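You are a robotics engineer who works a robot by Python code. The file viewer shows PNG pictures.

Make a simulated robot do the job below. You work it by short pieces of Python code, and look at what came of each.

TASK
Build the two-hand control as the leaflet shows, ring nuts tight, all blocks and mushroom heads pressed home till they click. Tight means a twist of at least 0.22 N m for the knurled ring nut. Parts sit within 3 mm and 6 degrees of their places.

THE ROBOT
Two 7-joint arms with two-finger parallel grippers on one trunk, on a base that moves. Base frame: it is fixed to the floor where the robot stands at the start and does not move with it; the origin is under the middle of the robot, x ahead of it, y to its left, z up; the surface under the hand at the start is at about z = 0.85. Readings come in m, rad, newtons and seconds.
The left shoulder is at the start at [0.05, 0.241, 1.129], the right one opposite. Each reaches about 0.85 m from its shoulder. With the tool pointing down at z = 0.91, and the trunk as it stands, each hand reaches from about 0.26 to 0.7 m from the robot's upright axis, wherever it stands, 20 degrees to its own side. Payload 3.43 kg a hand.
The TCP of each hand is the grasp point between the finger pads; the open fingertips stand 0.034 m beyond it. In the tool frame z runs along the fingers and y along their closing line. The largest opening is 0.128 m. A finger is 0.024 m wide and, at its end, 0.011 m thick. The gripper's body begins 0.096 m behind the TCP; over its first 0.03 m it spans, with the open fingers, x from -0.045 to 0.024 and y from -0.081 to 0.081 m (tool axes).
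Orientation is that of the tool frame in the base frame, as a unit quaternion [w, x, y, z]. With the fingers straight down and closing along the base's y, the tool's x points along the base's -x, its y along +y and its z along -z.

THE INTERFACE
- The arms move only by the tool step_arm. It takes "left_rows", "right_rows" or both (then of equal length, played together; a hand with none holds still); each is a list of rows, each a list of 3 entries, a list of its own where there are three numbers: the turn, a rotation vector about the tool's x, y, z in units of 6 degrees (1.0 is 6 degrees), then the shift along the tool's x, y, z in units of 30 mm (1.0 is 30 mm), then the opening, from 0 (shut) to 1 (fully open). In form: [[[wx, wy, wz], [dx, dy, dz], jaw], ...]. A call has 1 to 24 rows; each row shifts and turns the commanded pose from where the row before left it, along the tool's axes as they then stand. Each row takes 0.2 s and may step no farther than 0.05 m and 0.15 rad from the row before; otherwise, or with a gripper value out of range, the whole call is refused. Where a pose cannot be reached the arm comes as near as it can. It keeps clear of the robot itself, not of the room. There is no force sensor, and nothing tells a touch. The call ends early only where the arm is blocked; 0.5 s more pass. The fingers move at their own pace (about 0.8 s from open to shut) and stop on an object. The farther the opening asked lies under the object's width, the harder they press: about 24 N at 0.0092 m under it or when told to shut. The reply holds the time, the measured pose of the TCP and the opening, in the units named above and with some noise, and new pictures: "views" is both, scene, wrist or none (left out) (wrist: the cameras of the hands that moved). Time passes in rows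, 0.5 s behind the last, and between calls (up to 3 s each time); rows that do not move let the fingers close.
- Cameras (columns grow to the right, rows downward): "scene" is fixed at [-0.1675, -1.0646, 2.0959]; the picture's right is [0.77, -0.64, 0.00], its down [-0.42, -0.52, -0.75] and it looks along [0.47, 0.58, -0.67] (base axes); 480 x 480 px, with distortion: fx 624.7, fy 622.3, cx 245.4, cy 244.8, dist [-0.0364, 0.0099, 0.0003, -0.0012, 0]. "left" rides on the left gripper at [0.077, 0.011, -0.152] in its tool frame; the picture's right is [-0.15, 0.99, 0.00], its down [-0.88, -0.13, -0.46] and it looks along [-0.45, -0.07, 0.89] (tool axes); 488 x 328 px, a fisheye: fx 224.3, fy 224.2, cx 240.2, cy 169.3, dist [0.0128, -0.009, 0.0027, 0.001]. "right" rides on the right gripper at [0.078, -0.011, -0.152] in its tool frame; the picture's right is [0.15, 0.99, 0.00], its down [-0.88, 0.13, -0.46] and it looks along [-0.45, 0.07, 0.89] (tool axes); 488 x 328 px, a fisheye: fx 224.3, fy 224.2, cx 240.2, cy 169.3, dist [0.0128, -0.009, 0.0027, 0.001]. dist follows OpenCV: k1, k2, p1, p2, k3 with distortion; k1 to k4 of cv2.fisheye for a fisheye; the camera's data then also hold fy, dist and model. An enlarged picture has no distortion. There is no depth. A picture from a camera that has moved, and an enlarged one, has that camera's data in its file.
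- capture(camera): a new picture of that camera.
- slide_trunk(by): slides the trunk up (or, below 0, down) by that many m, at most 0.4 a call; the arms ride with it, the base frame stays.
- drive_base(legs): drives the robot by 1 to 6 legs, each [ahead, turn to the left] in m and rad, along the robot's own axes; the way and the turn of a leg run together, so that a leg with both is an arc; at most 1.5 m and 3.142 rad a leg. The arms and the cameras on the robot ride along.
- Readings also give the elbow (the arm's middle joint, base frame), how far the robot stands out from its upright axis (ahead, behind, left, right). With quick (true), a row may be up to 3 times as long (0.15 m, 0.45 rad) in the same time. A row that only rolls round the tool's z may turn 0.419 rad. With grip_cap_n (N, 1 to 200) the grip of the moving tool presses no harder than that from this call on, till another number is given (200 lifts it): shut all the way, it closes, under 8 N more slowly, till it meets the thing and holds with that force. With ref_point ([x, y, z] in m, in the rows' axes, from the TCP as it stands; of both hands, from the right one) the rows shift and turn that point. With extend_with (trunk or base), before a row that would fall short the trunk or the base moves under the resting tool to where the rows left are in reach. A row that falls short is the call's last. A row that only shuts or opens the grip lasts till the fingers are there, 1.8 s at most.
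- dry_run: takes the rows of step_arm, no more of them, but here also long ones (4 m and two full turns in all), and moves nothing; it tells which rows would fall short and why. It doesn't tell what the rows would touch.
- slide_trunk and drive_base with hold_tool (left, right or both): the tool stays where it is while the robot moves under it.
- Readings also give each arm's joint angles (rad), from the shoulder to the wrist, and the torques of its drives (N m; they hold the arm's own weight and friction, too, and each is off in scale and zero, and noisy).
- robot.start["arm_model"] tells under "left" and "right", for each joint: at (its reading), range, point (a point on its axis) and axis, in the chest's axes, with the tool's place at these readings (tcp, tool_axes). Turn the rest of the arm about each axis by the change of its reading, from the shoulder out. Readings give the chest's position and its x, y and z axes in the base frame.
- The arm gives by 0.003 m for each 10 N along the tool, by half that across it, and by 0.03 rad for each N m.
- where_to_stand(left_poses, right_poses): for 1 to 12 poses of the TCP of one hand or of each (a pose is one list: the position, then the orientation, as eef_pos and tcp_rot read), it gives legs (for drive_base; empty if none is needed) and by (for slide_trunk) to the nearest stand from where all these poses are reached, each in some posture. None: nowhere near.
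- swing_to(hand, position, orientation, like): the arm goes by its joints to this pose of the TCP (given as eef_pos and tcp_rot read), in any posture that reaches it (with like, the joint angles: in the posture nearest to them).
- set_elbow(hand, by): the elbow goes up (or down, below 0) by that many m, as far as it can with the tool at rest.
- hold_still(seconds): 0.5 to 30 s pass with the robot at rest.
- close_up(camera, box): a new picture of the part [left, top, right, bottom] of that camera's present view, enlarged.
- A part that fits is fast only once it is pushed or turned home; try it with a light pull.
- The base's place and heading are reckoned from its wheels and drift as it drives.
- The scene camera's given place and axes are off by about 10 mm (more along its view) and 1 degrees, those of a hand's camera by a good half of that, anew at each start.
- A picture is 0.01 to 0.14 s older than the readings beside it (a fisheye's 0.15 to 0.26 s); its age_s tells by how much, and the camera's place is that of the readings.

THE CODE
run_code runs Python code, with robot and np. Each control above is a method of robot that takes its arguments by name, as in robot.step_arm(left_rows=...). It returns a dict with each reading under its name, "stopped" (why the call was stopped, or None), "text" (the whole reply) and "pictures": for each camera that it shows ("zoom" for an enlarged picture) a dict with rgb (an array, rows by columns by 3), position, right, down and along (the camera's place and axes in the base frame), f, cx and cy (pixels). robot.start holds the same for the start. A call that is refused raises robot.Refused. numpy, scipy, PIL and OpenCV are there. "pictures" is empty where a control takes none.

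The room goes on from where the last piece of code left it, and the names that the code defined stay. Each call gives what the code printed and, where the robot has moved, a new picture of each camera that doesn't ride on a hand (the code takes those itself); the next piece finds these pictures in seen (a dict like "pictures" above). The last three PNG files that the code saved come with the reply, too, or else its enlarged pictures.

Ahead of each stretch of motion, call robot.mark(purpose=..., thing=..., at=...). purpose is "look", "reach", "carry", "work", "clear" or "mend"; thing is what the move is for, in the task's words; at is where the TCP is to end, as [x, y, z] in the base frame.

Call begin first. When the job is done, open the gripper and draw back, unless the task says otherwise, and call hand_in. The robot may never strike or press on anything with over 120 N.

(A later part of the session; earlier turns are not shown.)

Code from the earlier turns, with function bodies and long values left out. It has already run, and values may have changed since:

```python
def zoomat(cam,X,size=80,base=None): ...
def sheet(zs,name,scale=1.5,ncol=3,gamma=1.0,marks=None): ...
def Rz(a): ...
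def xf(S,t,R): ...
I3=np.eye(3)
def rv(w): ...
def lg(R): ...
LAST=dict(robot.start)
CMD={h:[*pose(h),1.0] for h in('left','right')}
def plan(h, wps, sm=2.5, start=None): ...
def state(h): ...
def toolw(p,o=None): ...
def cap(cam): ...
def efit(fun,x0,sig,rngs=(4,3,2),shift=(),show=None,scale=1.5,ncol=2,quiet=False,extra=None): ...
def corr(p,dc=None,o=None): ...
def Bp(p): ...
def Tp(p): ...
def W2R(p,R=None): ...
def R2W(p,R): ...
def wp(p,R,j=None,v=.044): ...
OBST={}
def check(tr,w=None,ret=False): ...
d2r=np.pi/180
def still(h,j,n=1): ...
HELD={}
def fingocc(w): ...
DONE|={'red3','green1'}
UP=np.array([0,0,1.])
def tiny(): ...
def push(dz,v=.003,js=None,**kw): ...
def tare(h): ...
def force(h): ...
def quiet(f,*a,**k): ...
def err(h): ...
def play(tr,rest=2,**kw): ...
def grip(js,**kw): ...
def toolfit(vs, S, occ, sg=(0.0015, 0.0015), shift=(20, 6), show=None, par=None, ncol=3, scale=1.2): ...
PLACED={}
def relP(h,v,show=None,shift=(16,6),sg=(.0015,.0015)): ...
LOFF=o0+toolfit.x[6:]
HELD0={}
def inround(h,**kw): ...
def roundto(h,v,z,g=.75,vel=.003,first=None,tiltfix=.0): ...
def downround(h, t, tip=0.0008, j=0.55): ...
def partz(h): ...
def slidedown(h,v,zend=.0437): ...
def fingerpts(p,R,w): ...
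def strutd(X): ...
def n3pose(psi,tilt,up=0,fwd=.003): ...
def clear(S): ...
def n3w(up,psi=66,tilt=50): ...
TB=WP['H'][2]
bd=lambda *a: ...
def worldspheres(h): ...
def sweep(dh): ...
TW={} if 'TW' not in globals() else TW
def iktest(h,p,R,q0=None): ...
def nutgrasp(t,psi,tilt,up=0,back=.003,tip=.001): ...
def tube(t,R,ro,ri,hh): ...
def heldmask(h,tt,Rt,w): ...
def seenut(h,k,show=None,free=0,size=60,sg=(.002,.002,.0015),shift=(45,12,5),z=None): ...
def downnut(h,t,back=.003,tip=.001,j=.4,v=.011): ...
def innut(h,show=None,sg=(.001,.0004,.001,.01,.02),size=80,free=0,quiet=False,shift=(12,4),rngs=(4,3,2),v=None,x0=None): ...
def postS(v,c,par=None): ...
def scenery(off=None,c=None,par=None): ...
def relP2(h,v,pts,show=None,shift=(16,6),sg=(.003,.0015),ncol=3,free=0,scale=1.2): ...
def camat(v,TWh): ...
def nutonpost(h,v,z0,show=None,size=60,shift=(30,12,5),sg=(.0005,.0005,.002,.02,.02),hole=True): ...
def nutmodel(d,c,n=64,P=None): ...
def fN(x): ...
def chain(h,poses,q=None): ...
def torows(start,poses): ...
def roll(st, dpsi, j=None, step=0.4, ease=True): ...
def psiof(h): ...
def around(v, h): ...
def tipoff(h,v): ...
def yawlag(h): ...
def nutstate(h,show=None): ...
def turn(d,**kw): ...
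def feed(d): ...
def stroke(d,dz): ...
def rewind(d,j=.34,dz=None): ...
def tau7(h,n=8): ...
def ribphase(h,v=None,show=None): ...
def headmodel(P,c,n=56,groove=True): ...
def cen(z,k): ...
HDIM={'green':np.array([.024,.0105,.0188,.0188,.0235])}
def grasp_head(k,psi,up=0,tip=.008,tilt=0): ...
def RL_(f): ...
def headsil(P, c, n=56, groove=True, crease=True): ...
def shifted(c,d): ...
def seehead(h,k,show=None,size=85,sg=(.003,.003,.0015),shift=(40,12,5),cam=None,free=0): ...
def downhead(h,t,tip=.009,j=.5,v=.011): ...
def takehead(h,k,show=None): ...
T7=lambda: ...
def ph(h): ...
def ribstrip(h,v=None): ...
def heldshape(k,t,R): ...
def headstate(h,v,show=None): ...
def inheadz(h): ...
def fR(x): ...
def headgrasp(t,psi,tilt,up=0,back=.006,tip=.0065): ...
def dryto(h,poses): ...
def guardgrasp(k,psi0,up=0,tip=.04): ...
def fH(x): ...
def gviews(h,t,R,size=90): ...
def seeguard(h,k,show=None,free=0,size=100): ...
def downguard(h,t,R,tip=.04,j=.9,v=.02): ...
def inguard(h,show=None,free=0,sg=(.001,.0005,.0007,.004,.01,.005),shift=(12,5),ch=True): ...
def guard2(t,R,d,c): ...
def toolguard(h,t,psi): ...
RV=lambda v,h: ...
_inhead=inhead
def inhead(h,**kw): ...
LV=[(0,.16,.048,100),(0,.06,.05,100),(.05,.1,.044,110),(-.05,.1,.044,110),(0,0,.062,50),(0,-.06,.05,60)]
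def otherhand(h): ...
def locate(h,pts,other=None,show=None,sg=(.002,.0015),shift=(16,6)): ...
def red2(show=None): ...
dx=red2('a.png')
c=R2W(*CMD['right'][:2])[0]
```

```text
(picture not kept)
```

```python
red2(); c=R2W(*CMD['right'][:2])[0]
play({'right':plan('right',[wp(c+bd(.0004,-.0006,-.0003),None,None,.0005),wp(c+bd(.0004,-.0006,-.003),None,None,.001)],sm=1)})
red2(); d=headstate('right',0); tiny()
```

```text
fit 49:0.44/85% 57:0.43/94% 49:0.27/89% 68:0.35/94% 86:0.16/89% 4:0.38/100%
tool fix [ 2.58 -0.19 -0.26  2.3  -0.17 -1.25] sd [0.86 1.37 0.54 0.06 0.04 0.07]
fit 61:0.37/85% 115:0.26/96% 103:0.35/86% 116:0.28/89% 2:0.30/100% 46:0.33/86%
tool fix [-2.43 -0.1  -0.61  3.63 -0.18 -0.52] sd [1.09 1.61 0.34 0.1  0.09 0.24]
fit 77:0.34/93% 59:0.42/77%
red by one camera [-0.73  0.92 70.59] by both [-0.68  0.65 71.  ] scale -0.0010107151715167129
fit 48:0.35/97% 57:0.46/92% 42:0.20/97% 60:0.10/95% 83:0.19/92% -
tool fix [ 2.32 -0.37 -0.14  1.38 -0.79  0.29] sd [0.87 1.36 0.54 0.06 0.04 0.07]
fit 60:0.27/91% 116:0.23/100% 104:0.31/91% 115:0.26/95% 2:0.24/100% 42:0.27/85%
tool fix [-2.5   0.17 -0.79  3.6  -0.12 -0.65] sd [1.08 1.66 0.35 0.1  0.09 0.25]
fit 83:0.35/84% 68:0.47/94%
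red by one camera [ 0.1   0.11 65.57] by both [ 0.15 -0.15 66.08] scale 6.764430666084001e-05
right red vs post [ 0.13  0.08 65.72] in hand [ 7.96 -0.21 40.12] up [ -0. -12.] F [0.5 0.  0.7] cmd z 66.20 err z -0.75
at 419 s; pictures: scene, t.png
```

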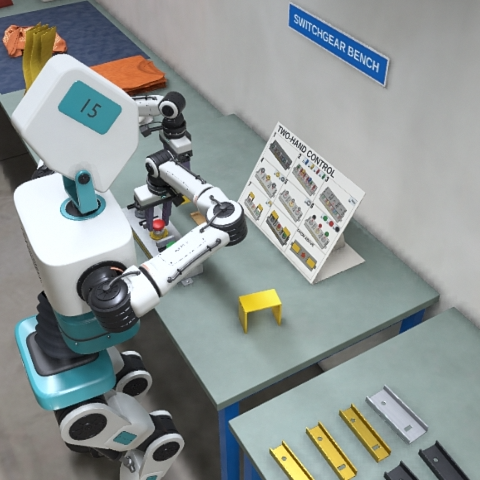

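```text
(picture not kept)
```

```python
robot.mark(purpose='work',thing='red mushroom head',at=(CMD['right'][0]-UP*.002).tolist())
tare('right'); push({'right':-.0095},v=.002); red2(); d=headstate('right',0); state('right'); tiny()
```

```text
fit 48:0.38/97% 57:0.41/92% 44:0.08/95% 60:0.12/91% 86:0.16/88% -
tool fix [ 1.16 -0.17  0.35  1.84  0.7  -0.15] sd [0.88 1.36 0.53 0.05 0.04 0.07]
fit 60:0.33/90% 118:0.21/100% 101:0.29/91% 116:0.31/95% 3:0.27/100% 44:0.42/90%
tool fix [-1.74  0.38  0.36  2.4  -0.87 -0.37] sd [1.06 1.57 0.36 0.1  0.09 0.24]
fit 82:0.31/90% 69:0.41/86%
red by one camera [ 0.15  0.55 63.88] by both [ 0.16  0.38 64.17] scale -0.0009004409865358312
right red vs post [ 0.13  0.53 63.87] in hand [ 7.99 -0.19 40.11] up [  1. -14.] F [-0.5 -1.4 14.6] cmd z 56.70 err z 7.31
right p [0.5317 0.1755 0.9557] err mm [-1.18  1.21  7.31] rot mrad [ 5.6  0.3 -7.4] w 0.0389 q [ 1.74 -0.17 -1.56  1.6   1.7  -1.27  0.13] tau [ 8.32  0.38  1.44  0.07  0.01 -0.42 -0.07]
at 421 s; pictures: scene, t.png
```

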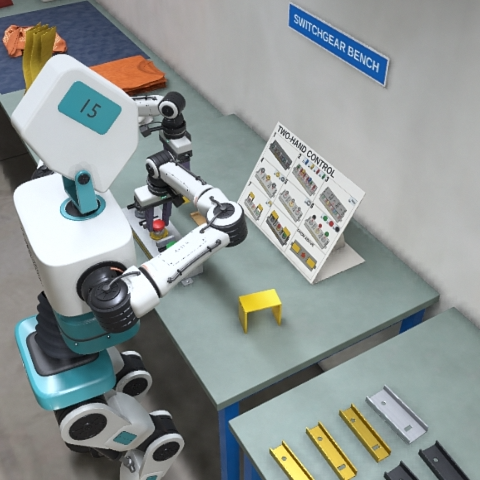

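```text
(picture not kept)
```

```python
push({'right':-.0022},v=.0015); d=headstate('right',0)
push({'right':.0085},v=.002); d=headstate('right',0); z0=HELD['right'][1].copy()
grip({'right':0},grip_cap_n=1)
push({'right':.0026+max(0,force('right')[2]-2.5)/2000},v=.001)
quiet(inhead,'right',sg=(.001,.0005,.002,.003,.006)); headstate('right',0); print('slid',(HELD['right'][1]-z0)*1e3); red2(); tiny()
```

```text
right red vs post [ 0.11  0.62 63.82] in hand [ 8.   -0.19 40.12] up [  1. -16.] F [-1.6  0.6 18.8] cmd z 54.49 err z 9.50
right red vs post [ 0.17  0.57 63.85] in hand [ 7.99 -0.19 40.13] up [  0. -13.] F [0.8 2.3 2.8] cmd z 62.98 err z 1.30
right red vs post [ 0.15  0.41 64.  ] in hand [ 7.95 -0.23 40.82] up [ 5. -9.] F [-0.3 -0.5 -4.6] cmd z 64.93 err z -1.73
slid [-0.0393 -0.0354  0.6859]
fit 51:0.28/98% 57:0.55/91% 44:0.20/97% 60:0.09/96% 80:0.15/95% -
tool fix [ 1.88  0.01 -0.49  1.63  0.1   0.83] sd [0.87 1.35 0.52 0.05 0.04 0.07]
fit 61:0.31/88% 116:0.18/100% 108:0.23/94% 113:0.27/95% 4:0.25/100% 38:0.39/97%
tool fix [-1.26  0.18  0.32  2.17  0.52 -0.76] sd [1.03 1.6  0.37 0.1  0.09 0.24]
fit 77:0.28/93% 74:0.53/85%
red by one camera [ 0.14  0.41 64.  ] by both [ 0.11  0.33 64.15] scale 0.0011230806952714568
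at 427 s; pictures: scene, t.png
```

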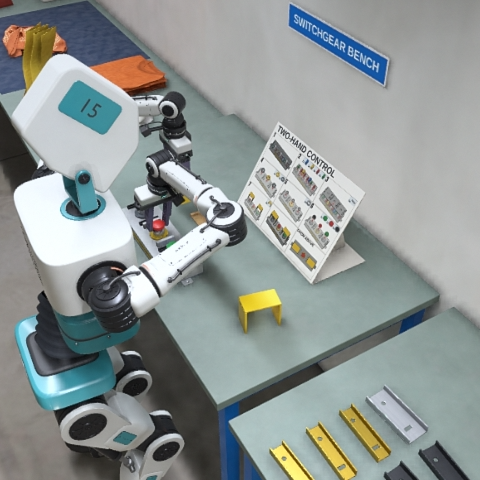

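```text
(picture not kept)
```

```python
def headz(cam,k,v,size,show=None,other=()):
    t=Bp([0,v,.0642]); z=zoomat(cam,t+UP*.016,size); c=corr(z) if cam=='scene' else camat(z,TW[cam]); cl=c['position']-t; fo=sum([otherhand(h) for h in other],[])
    if k!='red': fo=fo
    def f(x):
        P=HDIM[k].copy(); P[[0,3]]*=1+x[3]; return [(z,c,xf(headsil(P,cl),t+x[:3],I3),fo)]
    x=efit(f,np.zeros(4),[.0001,.0001,.002,.005],shift=(14,6),show=show,scale=1.2); print(cam,k,'z %.2f'%(64.2+x[2]*1e3),(x*1e3).round(2),'sd',(efit.sd*1e3).round(2),'elev %.0f'%np.degrees(np.arcsin(cl[2]/np.linalg.norm(cl)))); return z
headz('right','black',.115,55,'a.png',('right',)); headz('left','green',-.115,55,'b.png',('right',))
b=cap('scene'); sheet([zoomat('scene',Bp([0,v,.07]),34,b) for v in(.115,0,-.115)],'c.png',1.2,3)
```

```text
fit 17:0.36/94%
right black z 64.54 [ 0.09 -0.01  0.34 -0.74] sd [0.08 0.1  0.14 4.68] elev 37
fit 40:0.17/90%
left green z 64.24 [ 0.   -0.    0.04 -0.96] sd [0.09 0.1  0.17 3.78] elev 43
at 427 s; pictures: a.png, b.png, c.png
```

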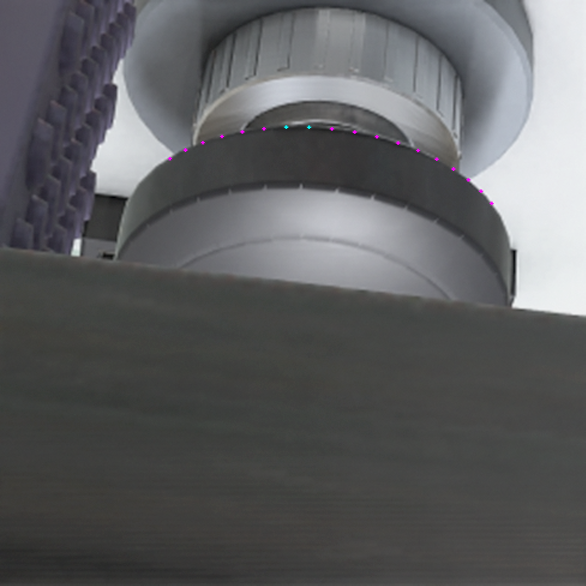

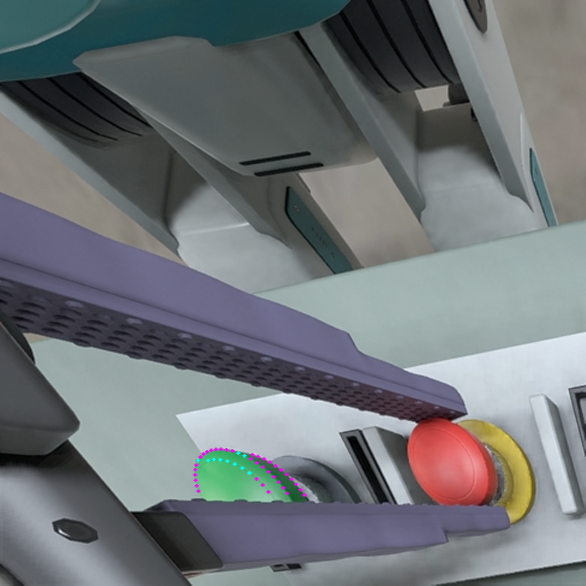

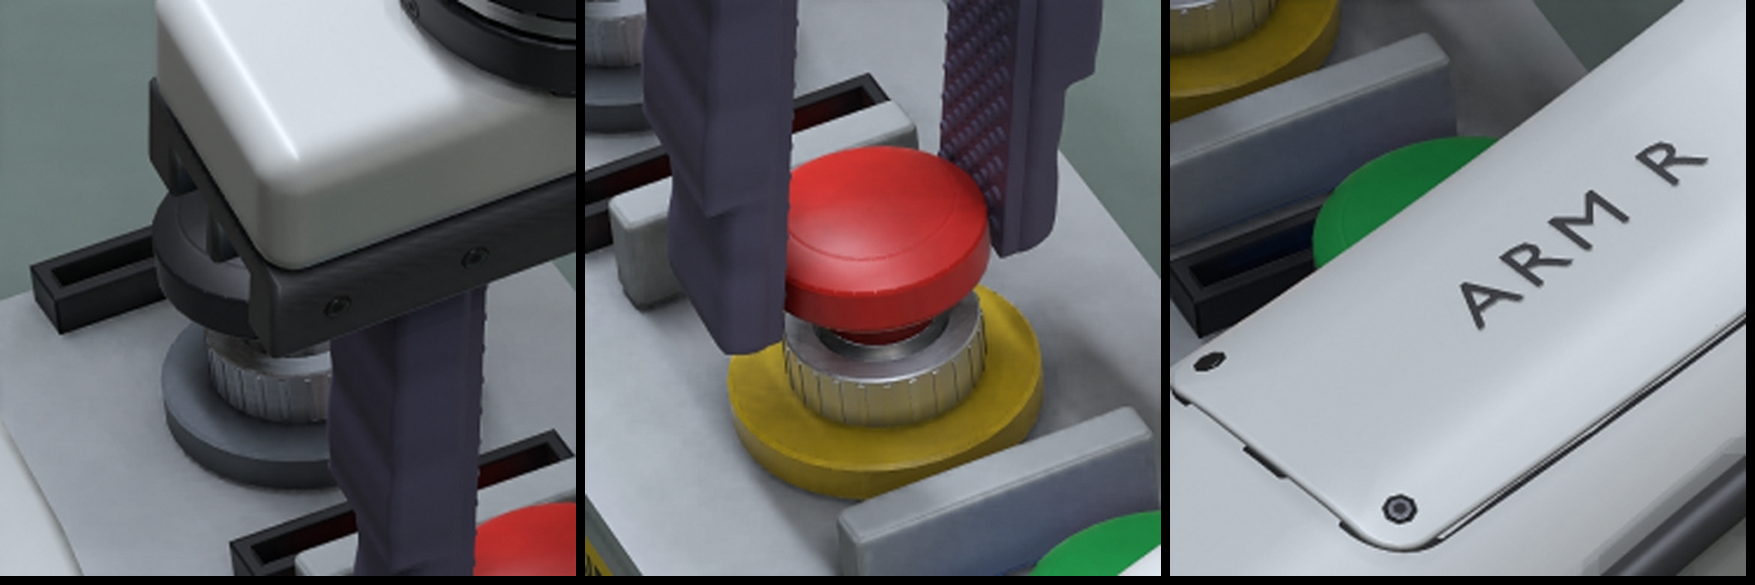

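```python
PLACED[(0,'head')]=.064; OBST['hM']=(Bp([0,0,.07]),Rz(TB),np.array([.02,.02,.023]))
cL,RcL=R2W(*CMD['left'][:2]); cR,RcR=R2W(*CMD['right'][:2])
inguard('left',ch=False,shift=(8,4)); pL,RL=toolguard('left',Bp([0,.115,.0575])+bd(LOFF[0],LOFF[1],0),0)
trL=still('left',0,5)+plan('left',[wp(pL+bd(.012,0,.011),RL,None,.025),wp(pL,RL,None,.007)])
pR,RR=guardgrasp('guard2',77,up=.058); sR=[CMD['right'][0],CMD['right'][1],.45]
trR=plan('right',[wp(cR-RcR[:,2]*.03+UP*.03,None,.45,.017),wp(pR+bd(-.01,.05,.035),RR,.92,.038),wp(pR,RR,.92,.018)],start=sR,sm=2)
tr={'left':trL,'right':trR}; print(len(trL),len(trR)); check(tr)
for t in trR[:9]: print((Tp(R2W(t[0]+t[1]@[.012,0,.034],t[1])[0])).round(3),end=' ')
```

```text
fit 73:0.21/97% 81:0.22/97% 36:0.26/77% 47:0.23/97%
left guard1 in hand mm [-1.81 -0.11 75.62] change [-0.11 -0.03  0.27  0.12  0.51  0.76  0.    0.    0.    0.  ] sd [0.02 0.02 0.07 0.65 0.54 0.6  0.   0.   0.   0.  ] up [ 0.0015  0.0019 -1.    ] long [-0.0017  1.      0.0019] w 0.0967
15 19
rows 19 near: {'left hL': '0.001@14', 'right housing': '0.032@0', 'right guard2': '0.013@18', 'right hR': '0.035@6', 'right hM': '0.000@0'}
left ik err 0.0000 q end [ 1.82  1.4  -1.49  2.35  1.84 -1.78  1.02] q7 range 0.83 1.02
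right ik err 0.0000 q end [ 1.79  0.86 -1.56  1.94  1.77 -1.68 -0.29] q7 range -0.29 0.13
every row is in reach
[-0.    -0.008  0.074] [-0.    -0.01   0.086] [-0.    -0.012  0.103] [ 0.    -0.015  0.118] [ 0.004 -0.032  0.127] [ 0.012 -0.065  0.13 ] [ 0.021 -0.101  0.13 ] [ 0.029 -0.138  0.13 ] [ 0.038 -0.174  0.131]
at 427 s; pictures: scene, 2594_zoom.png, 2595_zoom.png, 2596_zoom.png
```

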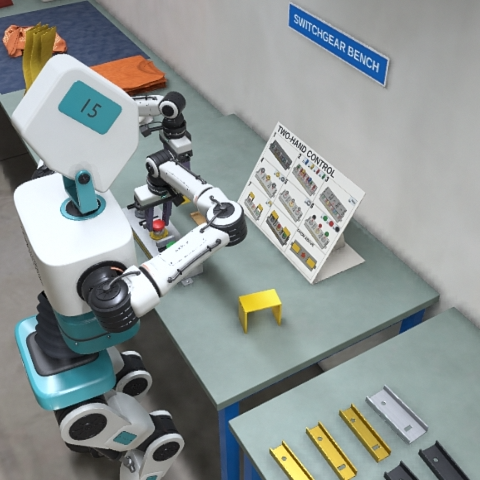

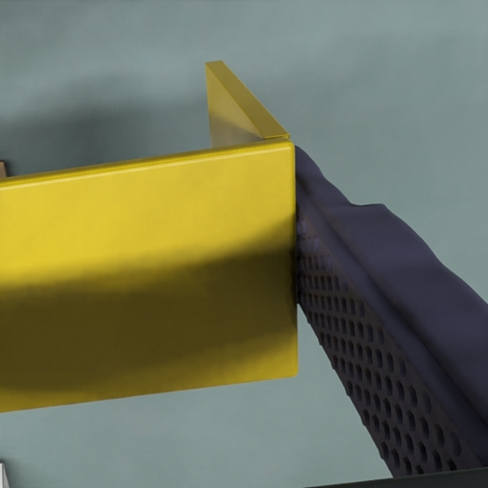

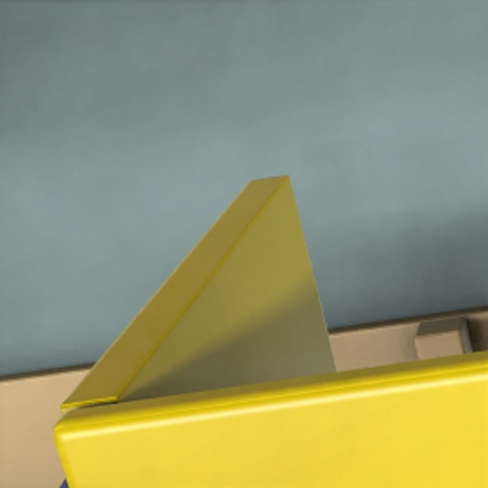

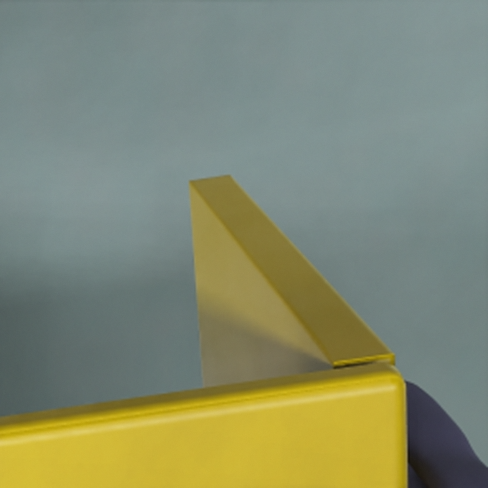

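```python
robot.mark(purpose='clear',thing='red mushroom head',at=W2R(cR+UP*.05)[0].tolist())
grip({'right':.45},grip_cap_n=200); HELD['right']=None
robot.mark(purpose='carry',thing='yellow guard',at=W2R(pL)[0].tolist())
play(tr); state('left'); state('right'); tare('left'); tare('right')
def gpts(v,h):
    s=np.sign(np.cos(psiof(h)*d2r)); return [(-s*.02,v+.046,.05,60),(-s*.02,v-.046,.05,70),(-s*.04,v,.05,110),(0,v-np.sign(v)*.09,.05,100),(-s*.03,v+np.sign(v)*.05,.044,110)]
def guardstate(h,v,show=None,refit=True):
    if refit: quiet(inguard,h,ch=False,shift=(8,4),sg=(.0005,.0002,.0005,.002,.005,.002))
    quiet(locate,h,gpts(v,h),show=show); k,t0,R0=HELD[h]; tt,Rt=TW[h]; d=Tp(tt+Rt@t0)-[LOFF[0],v+LOFF[1],0]; R=Rz(TB).T@Rt@R0
    print(h,k,'vs slots',(d*1e3).round(2),'yaw mrad %.1f'%(-R[0,0]/R[1,0]*1e3),'up',(R[:2,2]*1e3).round(0),'in hand',(t0*1e3).round(2),'F',force(h).round(1),'err z %.2f'%(err(h)[2]*1e3),'fix',(toolfit.x*1e3).round(1)); return d
guardstate('left',.115,'a.png'); tG,RG=seeguard('right','guard2',show='b.png')
```

```text
left p [0.5506 0.2947 0.9844] err mm [0.54 1.02 0.38] rot mrad [ 7.3 -3.2  2.1] w 0.0967 q [ 1.8   1.41 -1.47  2.36  1.83 -1.78  1.02] tau [ 6.32 -2.06  4.94 -1.26  0.   -0.09 -0.06]
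right p [ 0.563  -0.2407  0.9832] err mm [-2.16 -1.36  0.3 ] rot mrad [1.9 0.  1. ] w 0.1175 q [ 1.78  0.86 -1.55  1.94  1.76 -1.69 -0.29] tau [12.16 -0.45  6.6  -0.55 -0.04 -0.05  0.  ]
left guard1 vs slots [ 1.66  1.23 57.1 ] yaw mrad 1.7 up [-2. -5.] in hand [-1.7  -0.21 75.52] F [0. 0. 0.] err z 0.38 fix [-1.5 -0.3  0.5  1.2 -0.5 -0.9]
fit 76:0.45/84% 64:0.33/89%
guard2 seen [-0.96 -1.86 -0.52  3.46  0.    0.    0.    0.  ] sd [0.04 0.05 0.13 1.45 0.   0.   0.   0.  ] in tool [  0.2  -1.4 132.8] yaw vs closing line mrad -2.4
at 431 s; pictures: scene, a.png, b.png
```

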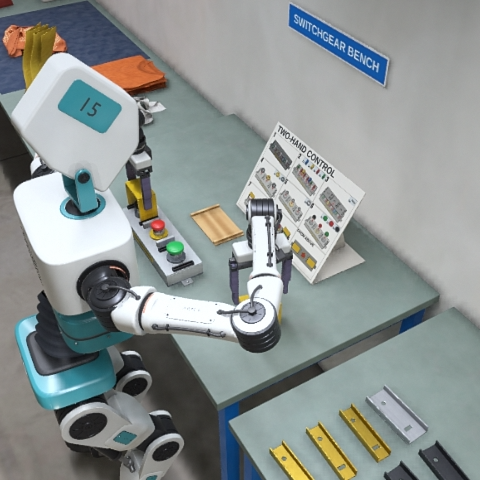

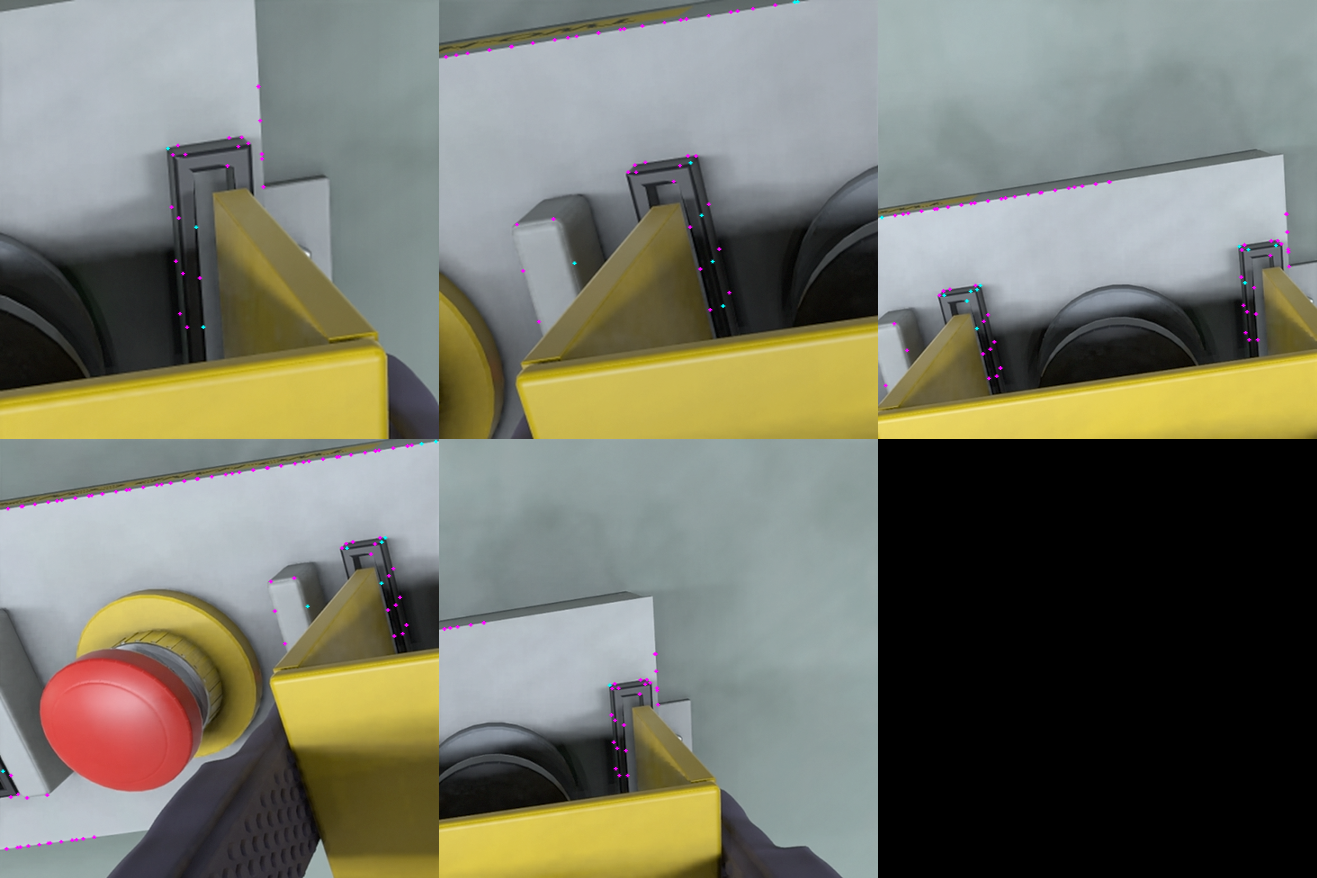

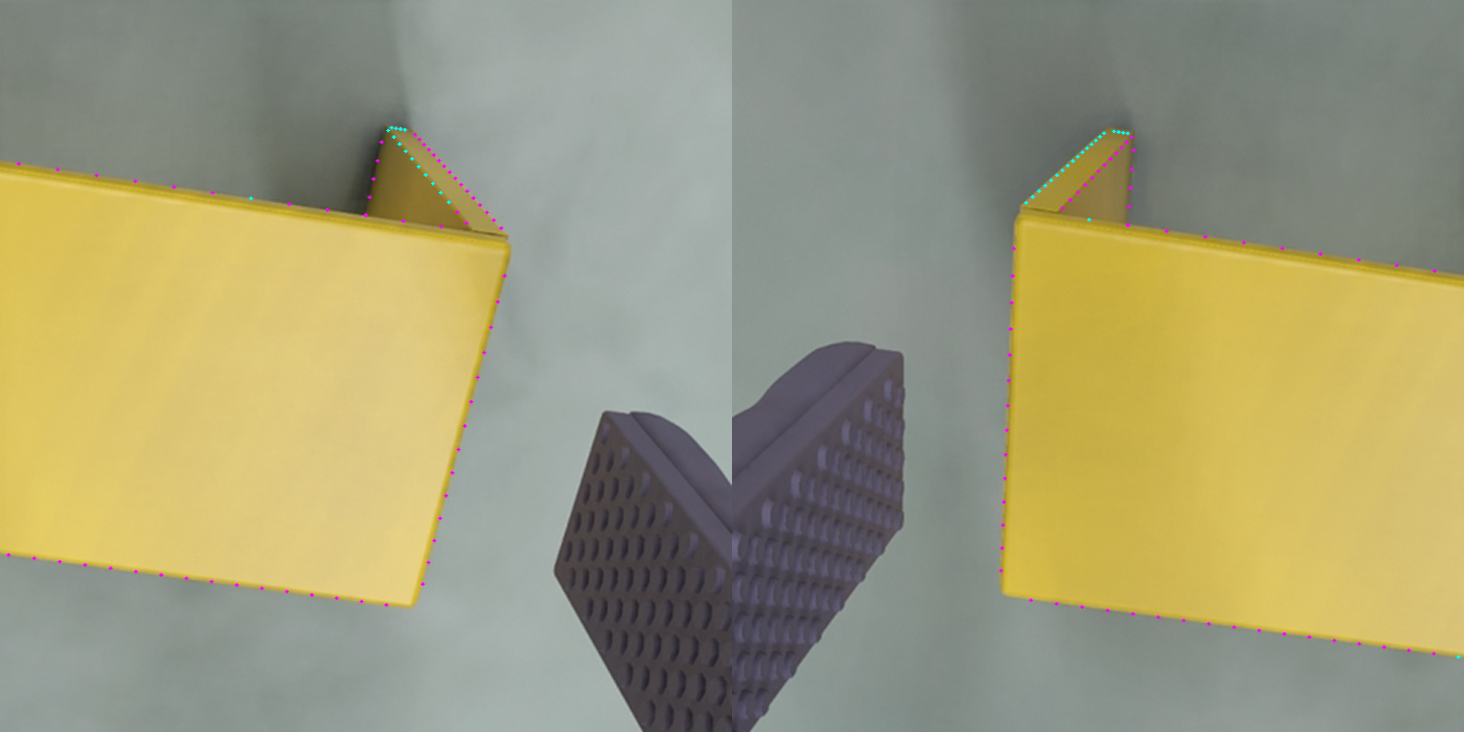

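```python
def guardto(h,v,z,d,g=.6,vel=.0015,first=None):
    c=R2W(*CMD[h][:2])[0]; s=bd(-d[0]*g,-d[1]*g,z-d[2])
    w=[wp(c+s,None,None,vel)] if first is None else [wp(c+[s[0],s[1],-first],None,None,.001),wp(c+s,None,None,vel)]
    return plan(h,w,sm=1)
d=quiet(guardstate,'left',.115); print(d)
robot.mark(purpose='reach',thing='yellow guard',at=W2R(guardgrasp('guard2',77)[0])[0].tolist())
play({'left':guardto('left',.115,.0542,d,g=.55,vel=.0008),'right':downguard('right',tG,RG)})
d=guardstate('left',.115,'a.png'); tG,RG=seeguard('right','guard2',size=130); print(force('right'))
```

```text
[0.0017 0.0012 0.0571]
left guard1 vs slots [ 0.84 -0.46 53.46] yaw mrad 0.7 up [-0. -5.] in hand [-1.61 -0.14 75.43] F [ 0.1 -0.2  0.7] err z -1.75 fix [-0.4  0.4 -0.   1.6 -0.2  0.4]
fit 71:0.41/85% 77:0.56/92%
guard2 seen [-1.19  0.55  0.71 -0.26  0.    0.    0.    0.  ] sd [0.05 0.06 0.1  1.39 0.   0.   0.   0.  ] in tool [ 0.2  0.6 73.8] yaw vs closing line mrad 1.0
[ 0.7264  0.337  -0.4786]
at 433 s; pictures: scene, a.png
```

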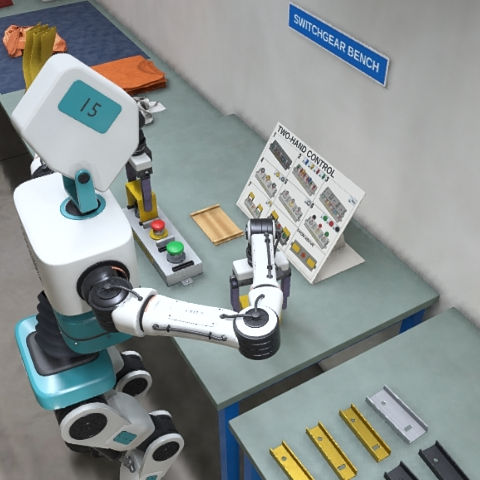

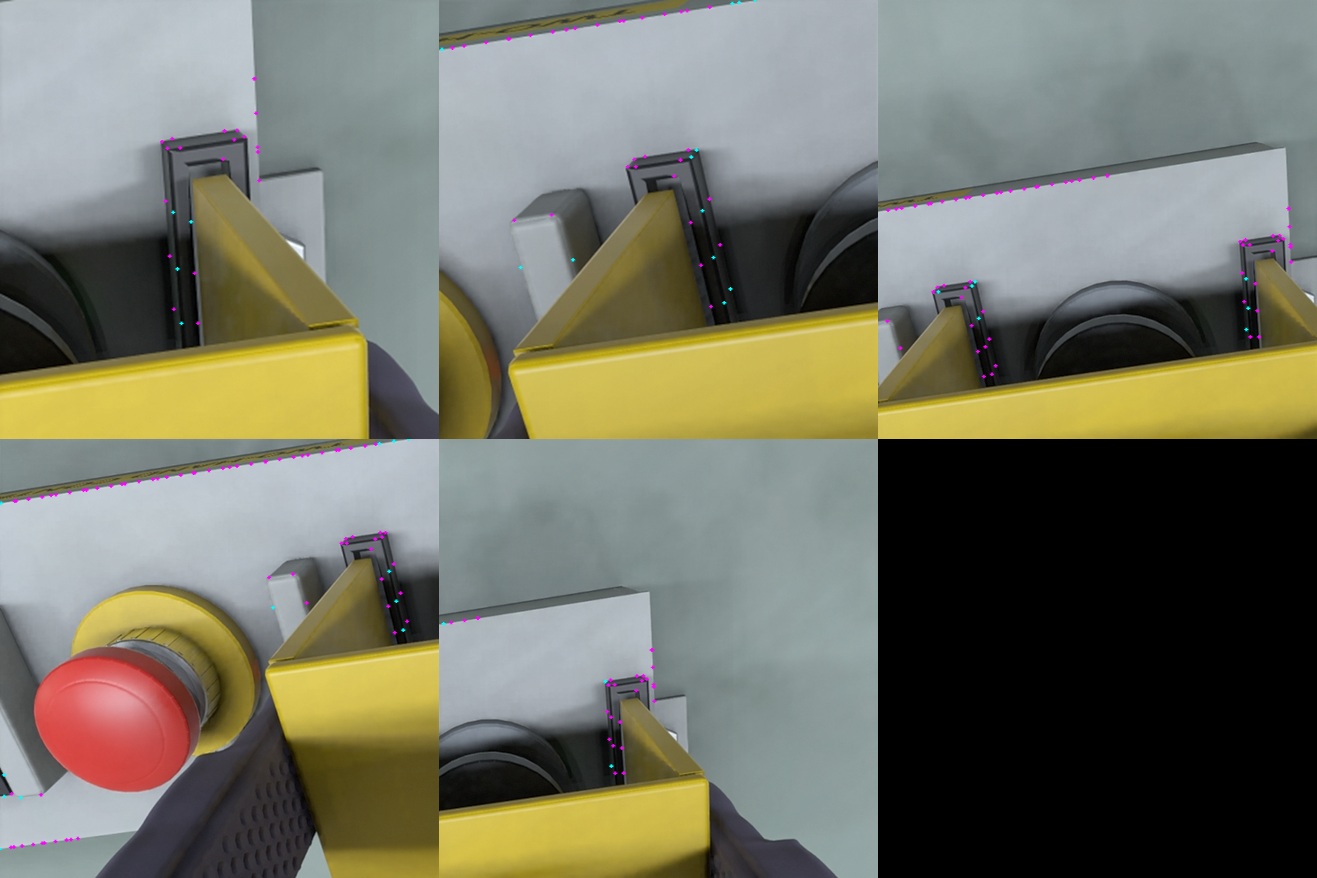

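```python
robot.mark(purpose='carry',thing='yellow guard',at=(CMD['left'][0]-UP*.01).tolist())
tare('left'); trL=guardto('left',.115,.0488,d,g=.55,vel=.0015,first=.0003)
play({'left':trL,'right':still('right',0,max(5,len(trL)))},grip_cap_n=200)
d=guardstate('left',.115,'a.png')
tG,RG=seeguard('right','guard2',size=130); tw,Rw=toolw(cap('right')); R0=Rw.T@RG; HELD['right']=['guard2',Rw.T@(tG-tw),R0]; DONE.add('guard2'); HELD0['right']=list(HELD['right']); inguard('right',show='b.png',ch=False,shift=(8,4))
```

```text
left guard1 vs slots [ 0.36 -0.37 49.63] yaw mrad 0.9 up [-0. -5.] in hand [-1.64 -0.21 75.53] F [-0.2  0.  -1.3] err z -1.77 fix [ 0.7  0.4 -0.1  1.2 -1.1  1.4]
fit 74:0.34/83% 70:0.39/77%
guard2 seen [-0.13  0.43  0.85 -0.4   0.    0.    0.    0.  ] sd [0.05 0.05 0.1  1.33 0.   0.   0.   0.  ] in tool [ 0.2  0.1 72.9] yaw vs closing line mrad 0.7
fit 76:0.23/96% 78:0.24/96% 39:0.30/84% 43:0.25/97%
right guard2 in hand mm [ 0.28  0.01 73.24] change [-0.15 -0.11  0.39 -0.19  3.58 -1.43  0.    0.    0.    0.  ] sd [0.02 0.03 0.07 0.64 0.52 0.57 0.   0.   0.   0.  ] up [-0.001  -0.0048 -1.    ] long [-0.0007 -1.      0.0048] w 0.0967
at 435 s; pictures: scene, a.png, b.png
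```

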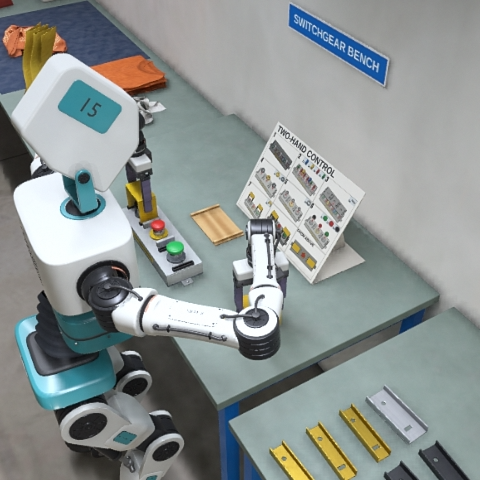

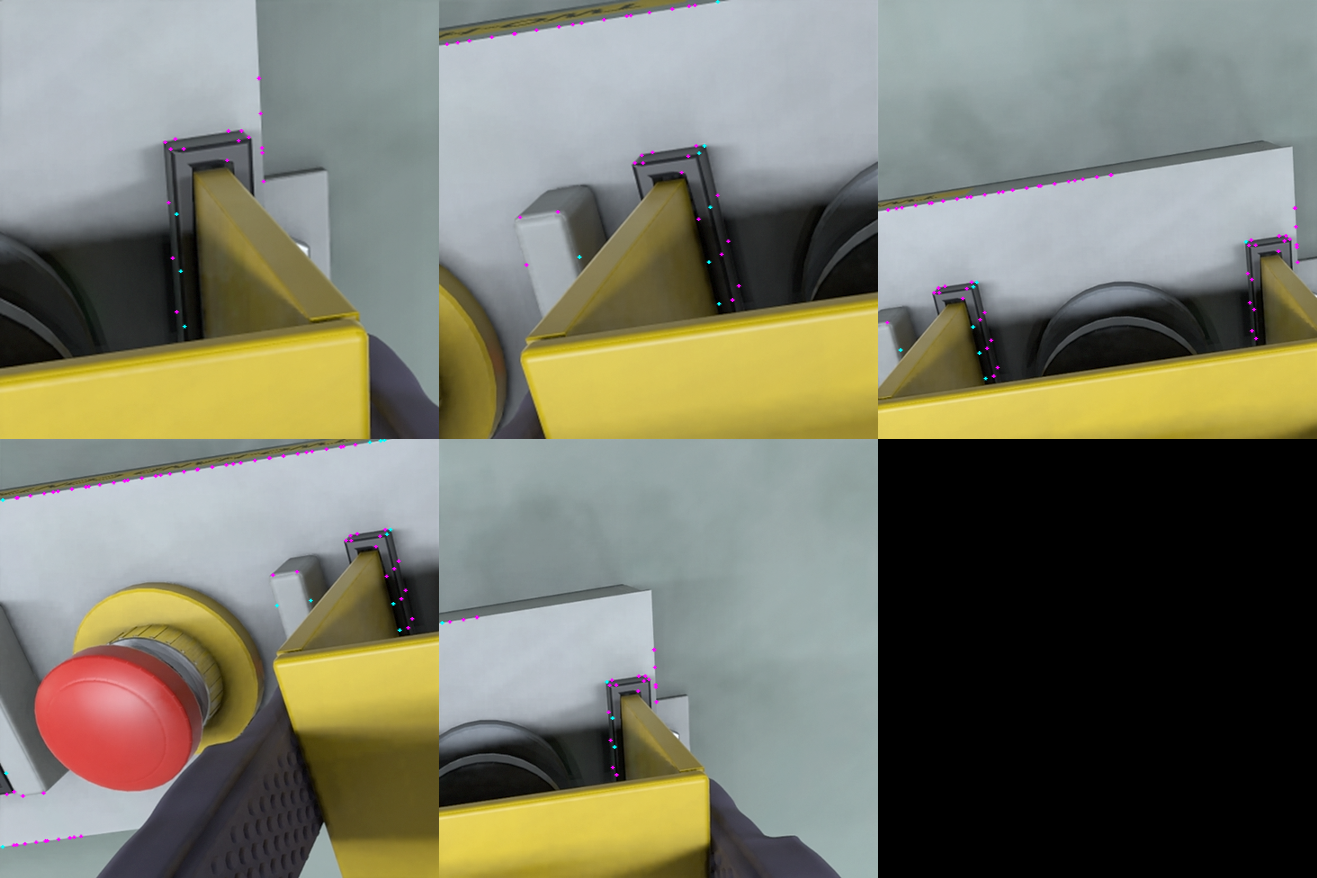

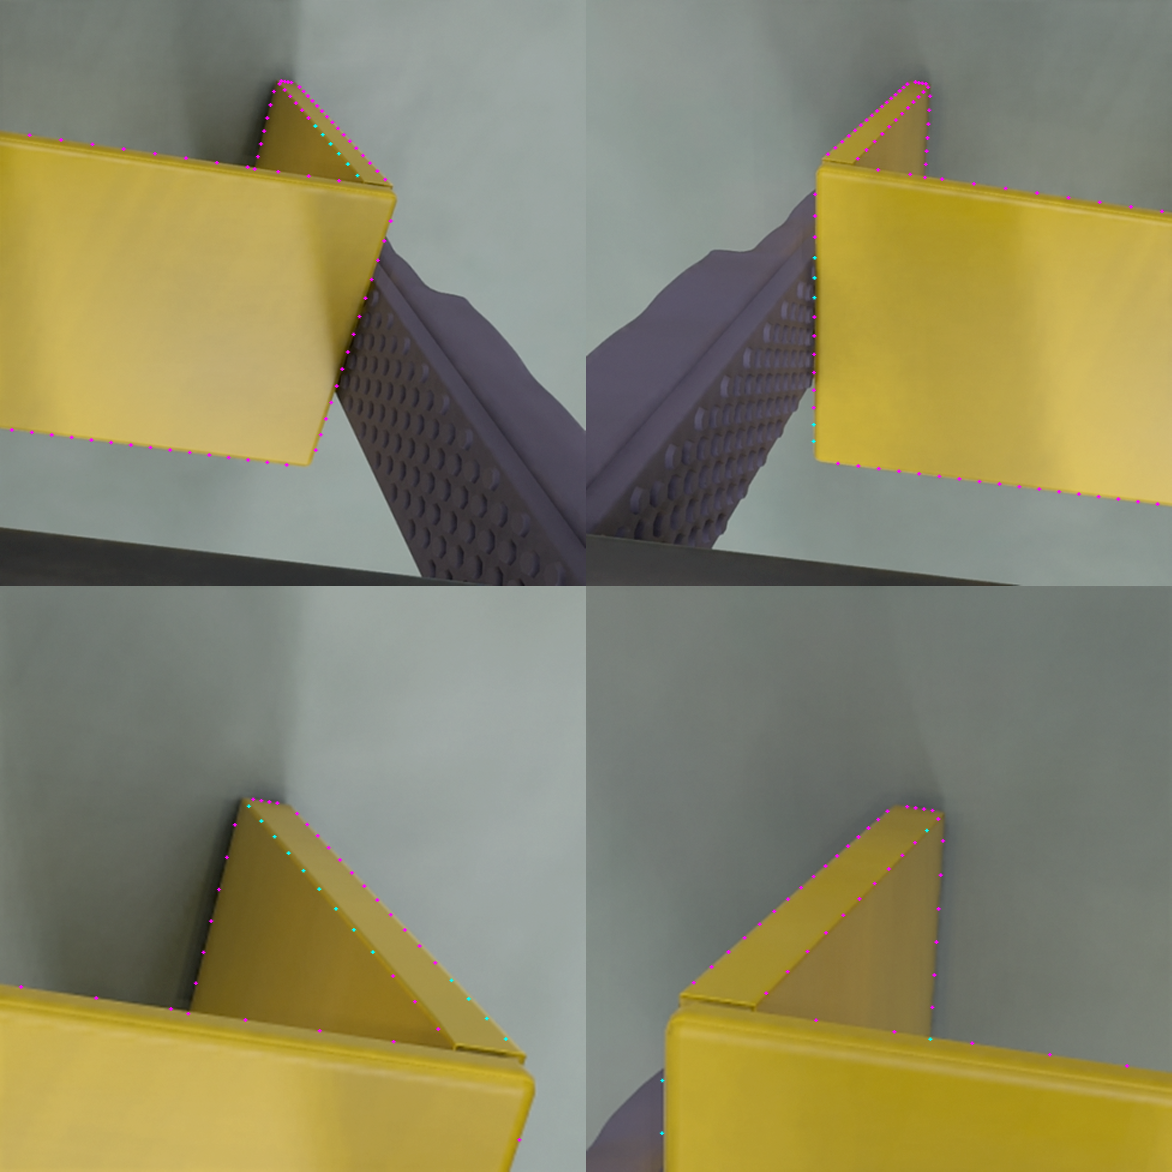

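```python
cR,RcR=R2W(*CMD['right'][:2]); pR,RR=toolguard('right',Bp([0,-.115,.0575])+bd(LOFF[0],LOFF[1],0),0)
trR=plan('right',[wp(cR+UP*.035,None,None,.022),wp(pR+bd(.055,-.16,.055),RcR@rv(lg(RcR.T@RR)*.55)),wp(pR+bd(.004,-.008,.055),RR,None,.035),wp(pR+UP*.02,RR,None,.018),wp(pR,RR,None,.009)],sm=2)
trL=plan('left',[(CMD['left'][0]-UP*.0082,None,None,.0015)],sm=1); tr={'left':trL,'right':trR}; print(len(trR)); check(tr)
k,t0,R0=HELD['right']
for t in trR:
    p,R=R2W(t[0],t[1]); print(Tp(p+R@t0).round(3),end=' ')
```

```text
18
rows 18 near: {'left housing': '0.038@6', 'left hL': '-0.015@6', 'right hR': '-0.001@17'}
left ik err 0.0000 q end [ 1.77  1.41 -1.5   2.37  1.79 -1.74  1.02] q7 range 1.02 1.02
right ik err 0.0000 q end [ 1.97 -0.02 -1.65  1.74  1.95 -1.43  1.69] q7 range -0.29 1.69
every row is in reach
[ 0.098 -0.409  0.006] [ 0.098 -0.408  0.022] [ 0.094 -0.397  0.041] [ 0.087 -0.374  0.055] [ 0.079 -0.35   0.069] [ 0.071 -0.326  0.083] [ 0.063 -0.301  0.097] [ 0.055 -0.275  0.108] [ 0.045 -0.245  0.112] [ 0.034 -0.212  0.112] [ 0.023 -0.179  0.112] [ 0.012 -0.146  0.112] [ 0.004 -0.125  0.105] [ 0.001 -0.117  0.091] [-0.    -0.115  0.077] [-0.    -0.114  0.067] [-0.    -0.114  0.06 ] [-0.    -0.114  0.057]
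at 435 s; pictures: scene
```

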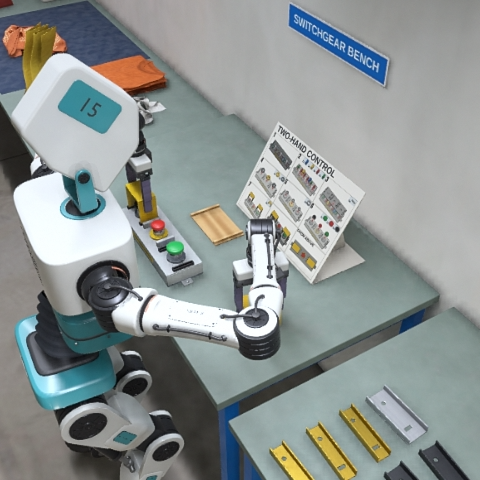

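```python
trR=plan('right',[wp(cR+UP*.035,None,None,.022),wp(pR+bd(.055,-.16,.065),RcR@rv(lg(RcR.T@RR)*.55)),wp(pR+bd(.003,-.006,.065),RR,None,.035),wp(pR+UP*.02,RR,None,.018),wp(pR,RR,None,.009)],sm=2)
tr={'left':trL,'right':trR}; check(tr)
robot.mark(purpose='carry',thing='yellow guard',at=W2R(pR)[0].tolist())
play(tr); tare('right'); dL=guardstate('left',.115,'a.png'); dR=guardstate('right',-.115,'b.png'); state('left'); state('right')
```

```text
rows 19 near: {'left housing': '0.038@6', 'left hL': '-0.015@6', 'right hR': '-0.001@18'}
left ik err 0.0000 q end [ 1.77  1.41 -1.5   2.37  1.79 -1.74  1.02] q7 range 1.02 1.02
right ik err 0.0000 q end [ 1.98 -0.02 -1.66  1.74  1.96 -1.41  1.68] q7 range -0.29 1.68
every row is in reach
left guard1 vs slots [ 0.24 -0.05 43.97] yaw mrad 0.9 up [5. 3.] in hand [-1.44 -0.22 75.48] F [-1.3  0.9  7.5] err z 1.74 fix [-1.2  0.1 -0.7  2.3 -0.7  0.4]
right guard2 vs slots [-0.56  0.44 58.39] yaw mrad -0.4 up [-1.  5.] in hand [ 0.4   0.08 73.22] F [0. 0. 0.] err z -0.66 fix [0.  0.  0.1 1.5 0.8 1.5]
left p [0.5485 0.2944 0.97  ] err mm [-0.18  0.91  1.74] rot mrad [-0.2  1.8  2.6] w 0.0967 q [ 1.78  1.42 -1.48  2.37  1.82 -1.76  1.02] tau [ 4.6  -1.85  3.25 -0.5  -0.17  0.22 -0.01]
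right p [0.5137 0.0666 0.981 ] err mm [-2.07 -0.05 -0.66] rot mrad [-4.9 -2.3 -0.6] w 0.0967 q [ 2.   -0.04 -1.65  1.74  1.98 -1.43  1.68] tau [10.89  3.5   6.58 -2.03  0.08 -0.06  0.  ]
at 439 s; pictures: scene, a.png, b.png
```

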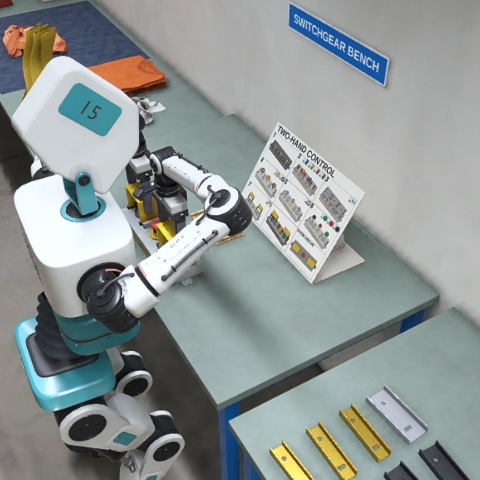

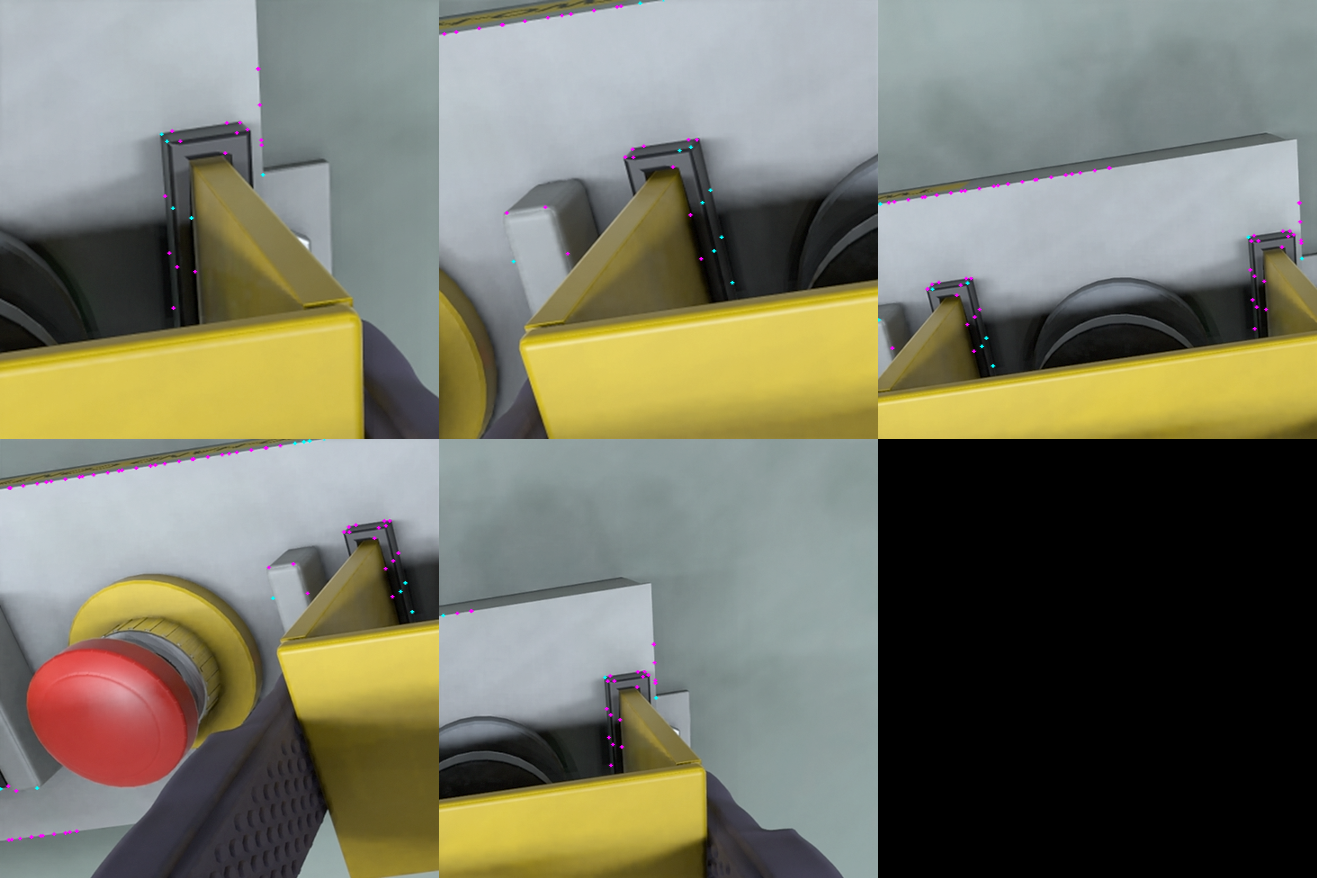

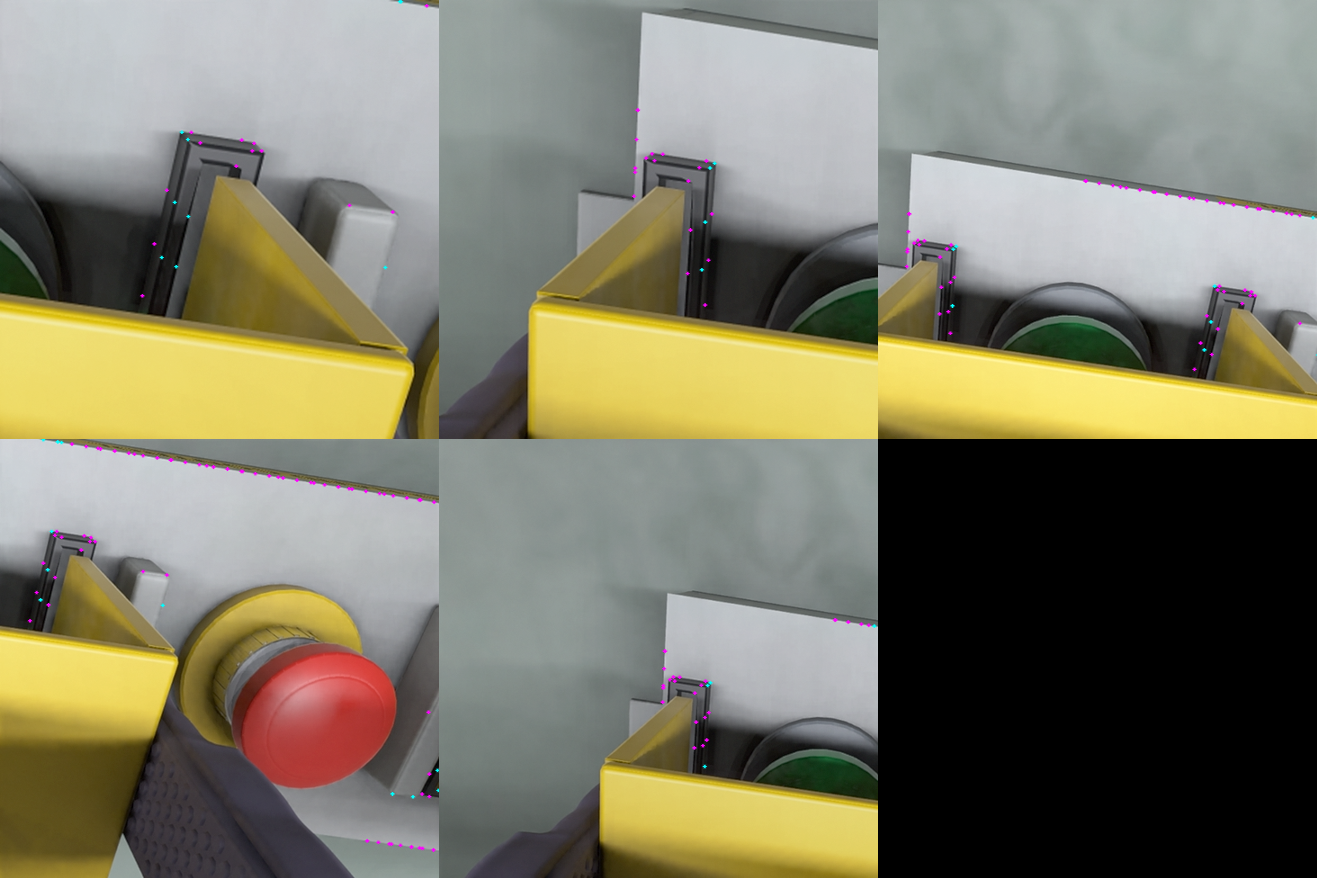

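```python
play({'left':plan('left',[(CMD['left'][0]+UP*.002,None,None,.001)],sm=1),'right':guardto('right',-.115,.0542,dR,g=.55,vel=.0012)})
dL=guardstate('left',.115); dR=guardstate('right',-.115)
if abs(dR[0])<.001 and abs(dR[1])<.0008:
    tare('right'); play({'right':guardto('right',-.115,.0488,dR,g=.5,vel=.0015,first=.0003)}); dR=guardstate('right',-.115,'b.png')
else: tiny()
```

```text
left guard1 vs slots [-0.1  -0.32 44.76] yaw mrad 4.2 up [2. 2.] in hand [-1.43 -0.2  75.45] F [-0.2  0.   3.5] err z 0.46 fix [-0.1  0.  -0.   2.8 -0.5  0.4]
right guard2 vs slots [ 0.71  0.92 53.95] yaw mrad -0.1 up [-2.  2.] in hand [ 0.19  0.37 73.37] F [-0.4  0.2  0.4] err z -0.60 fix [ 1.5 -1.  -1.   2.8  2.   1.4]
at 441 s; pictures: scene, t.png
```

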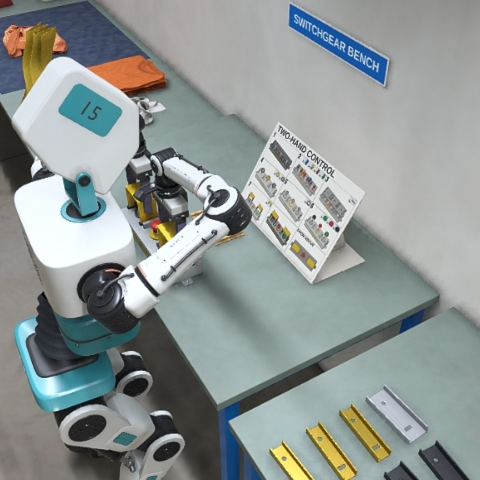

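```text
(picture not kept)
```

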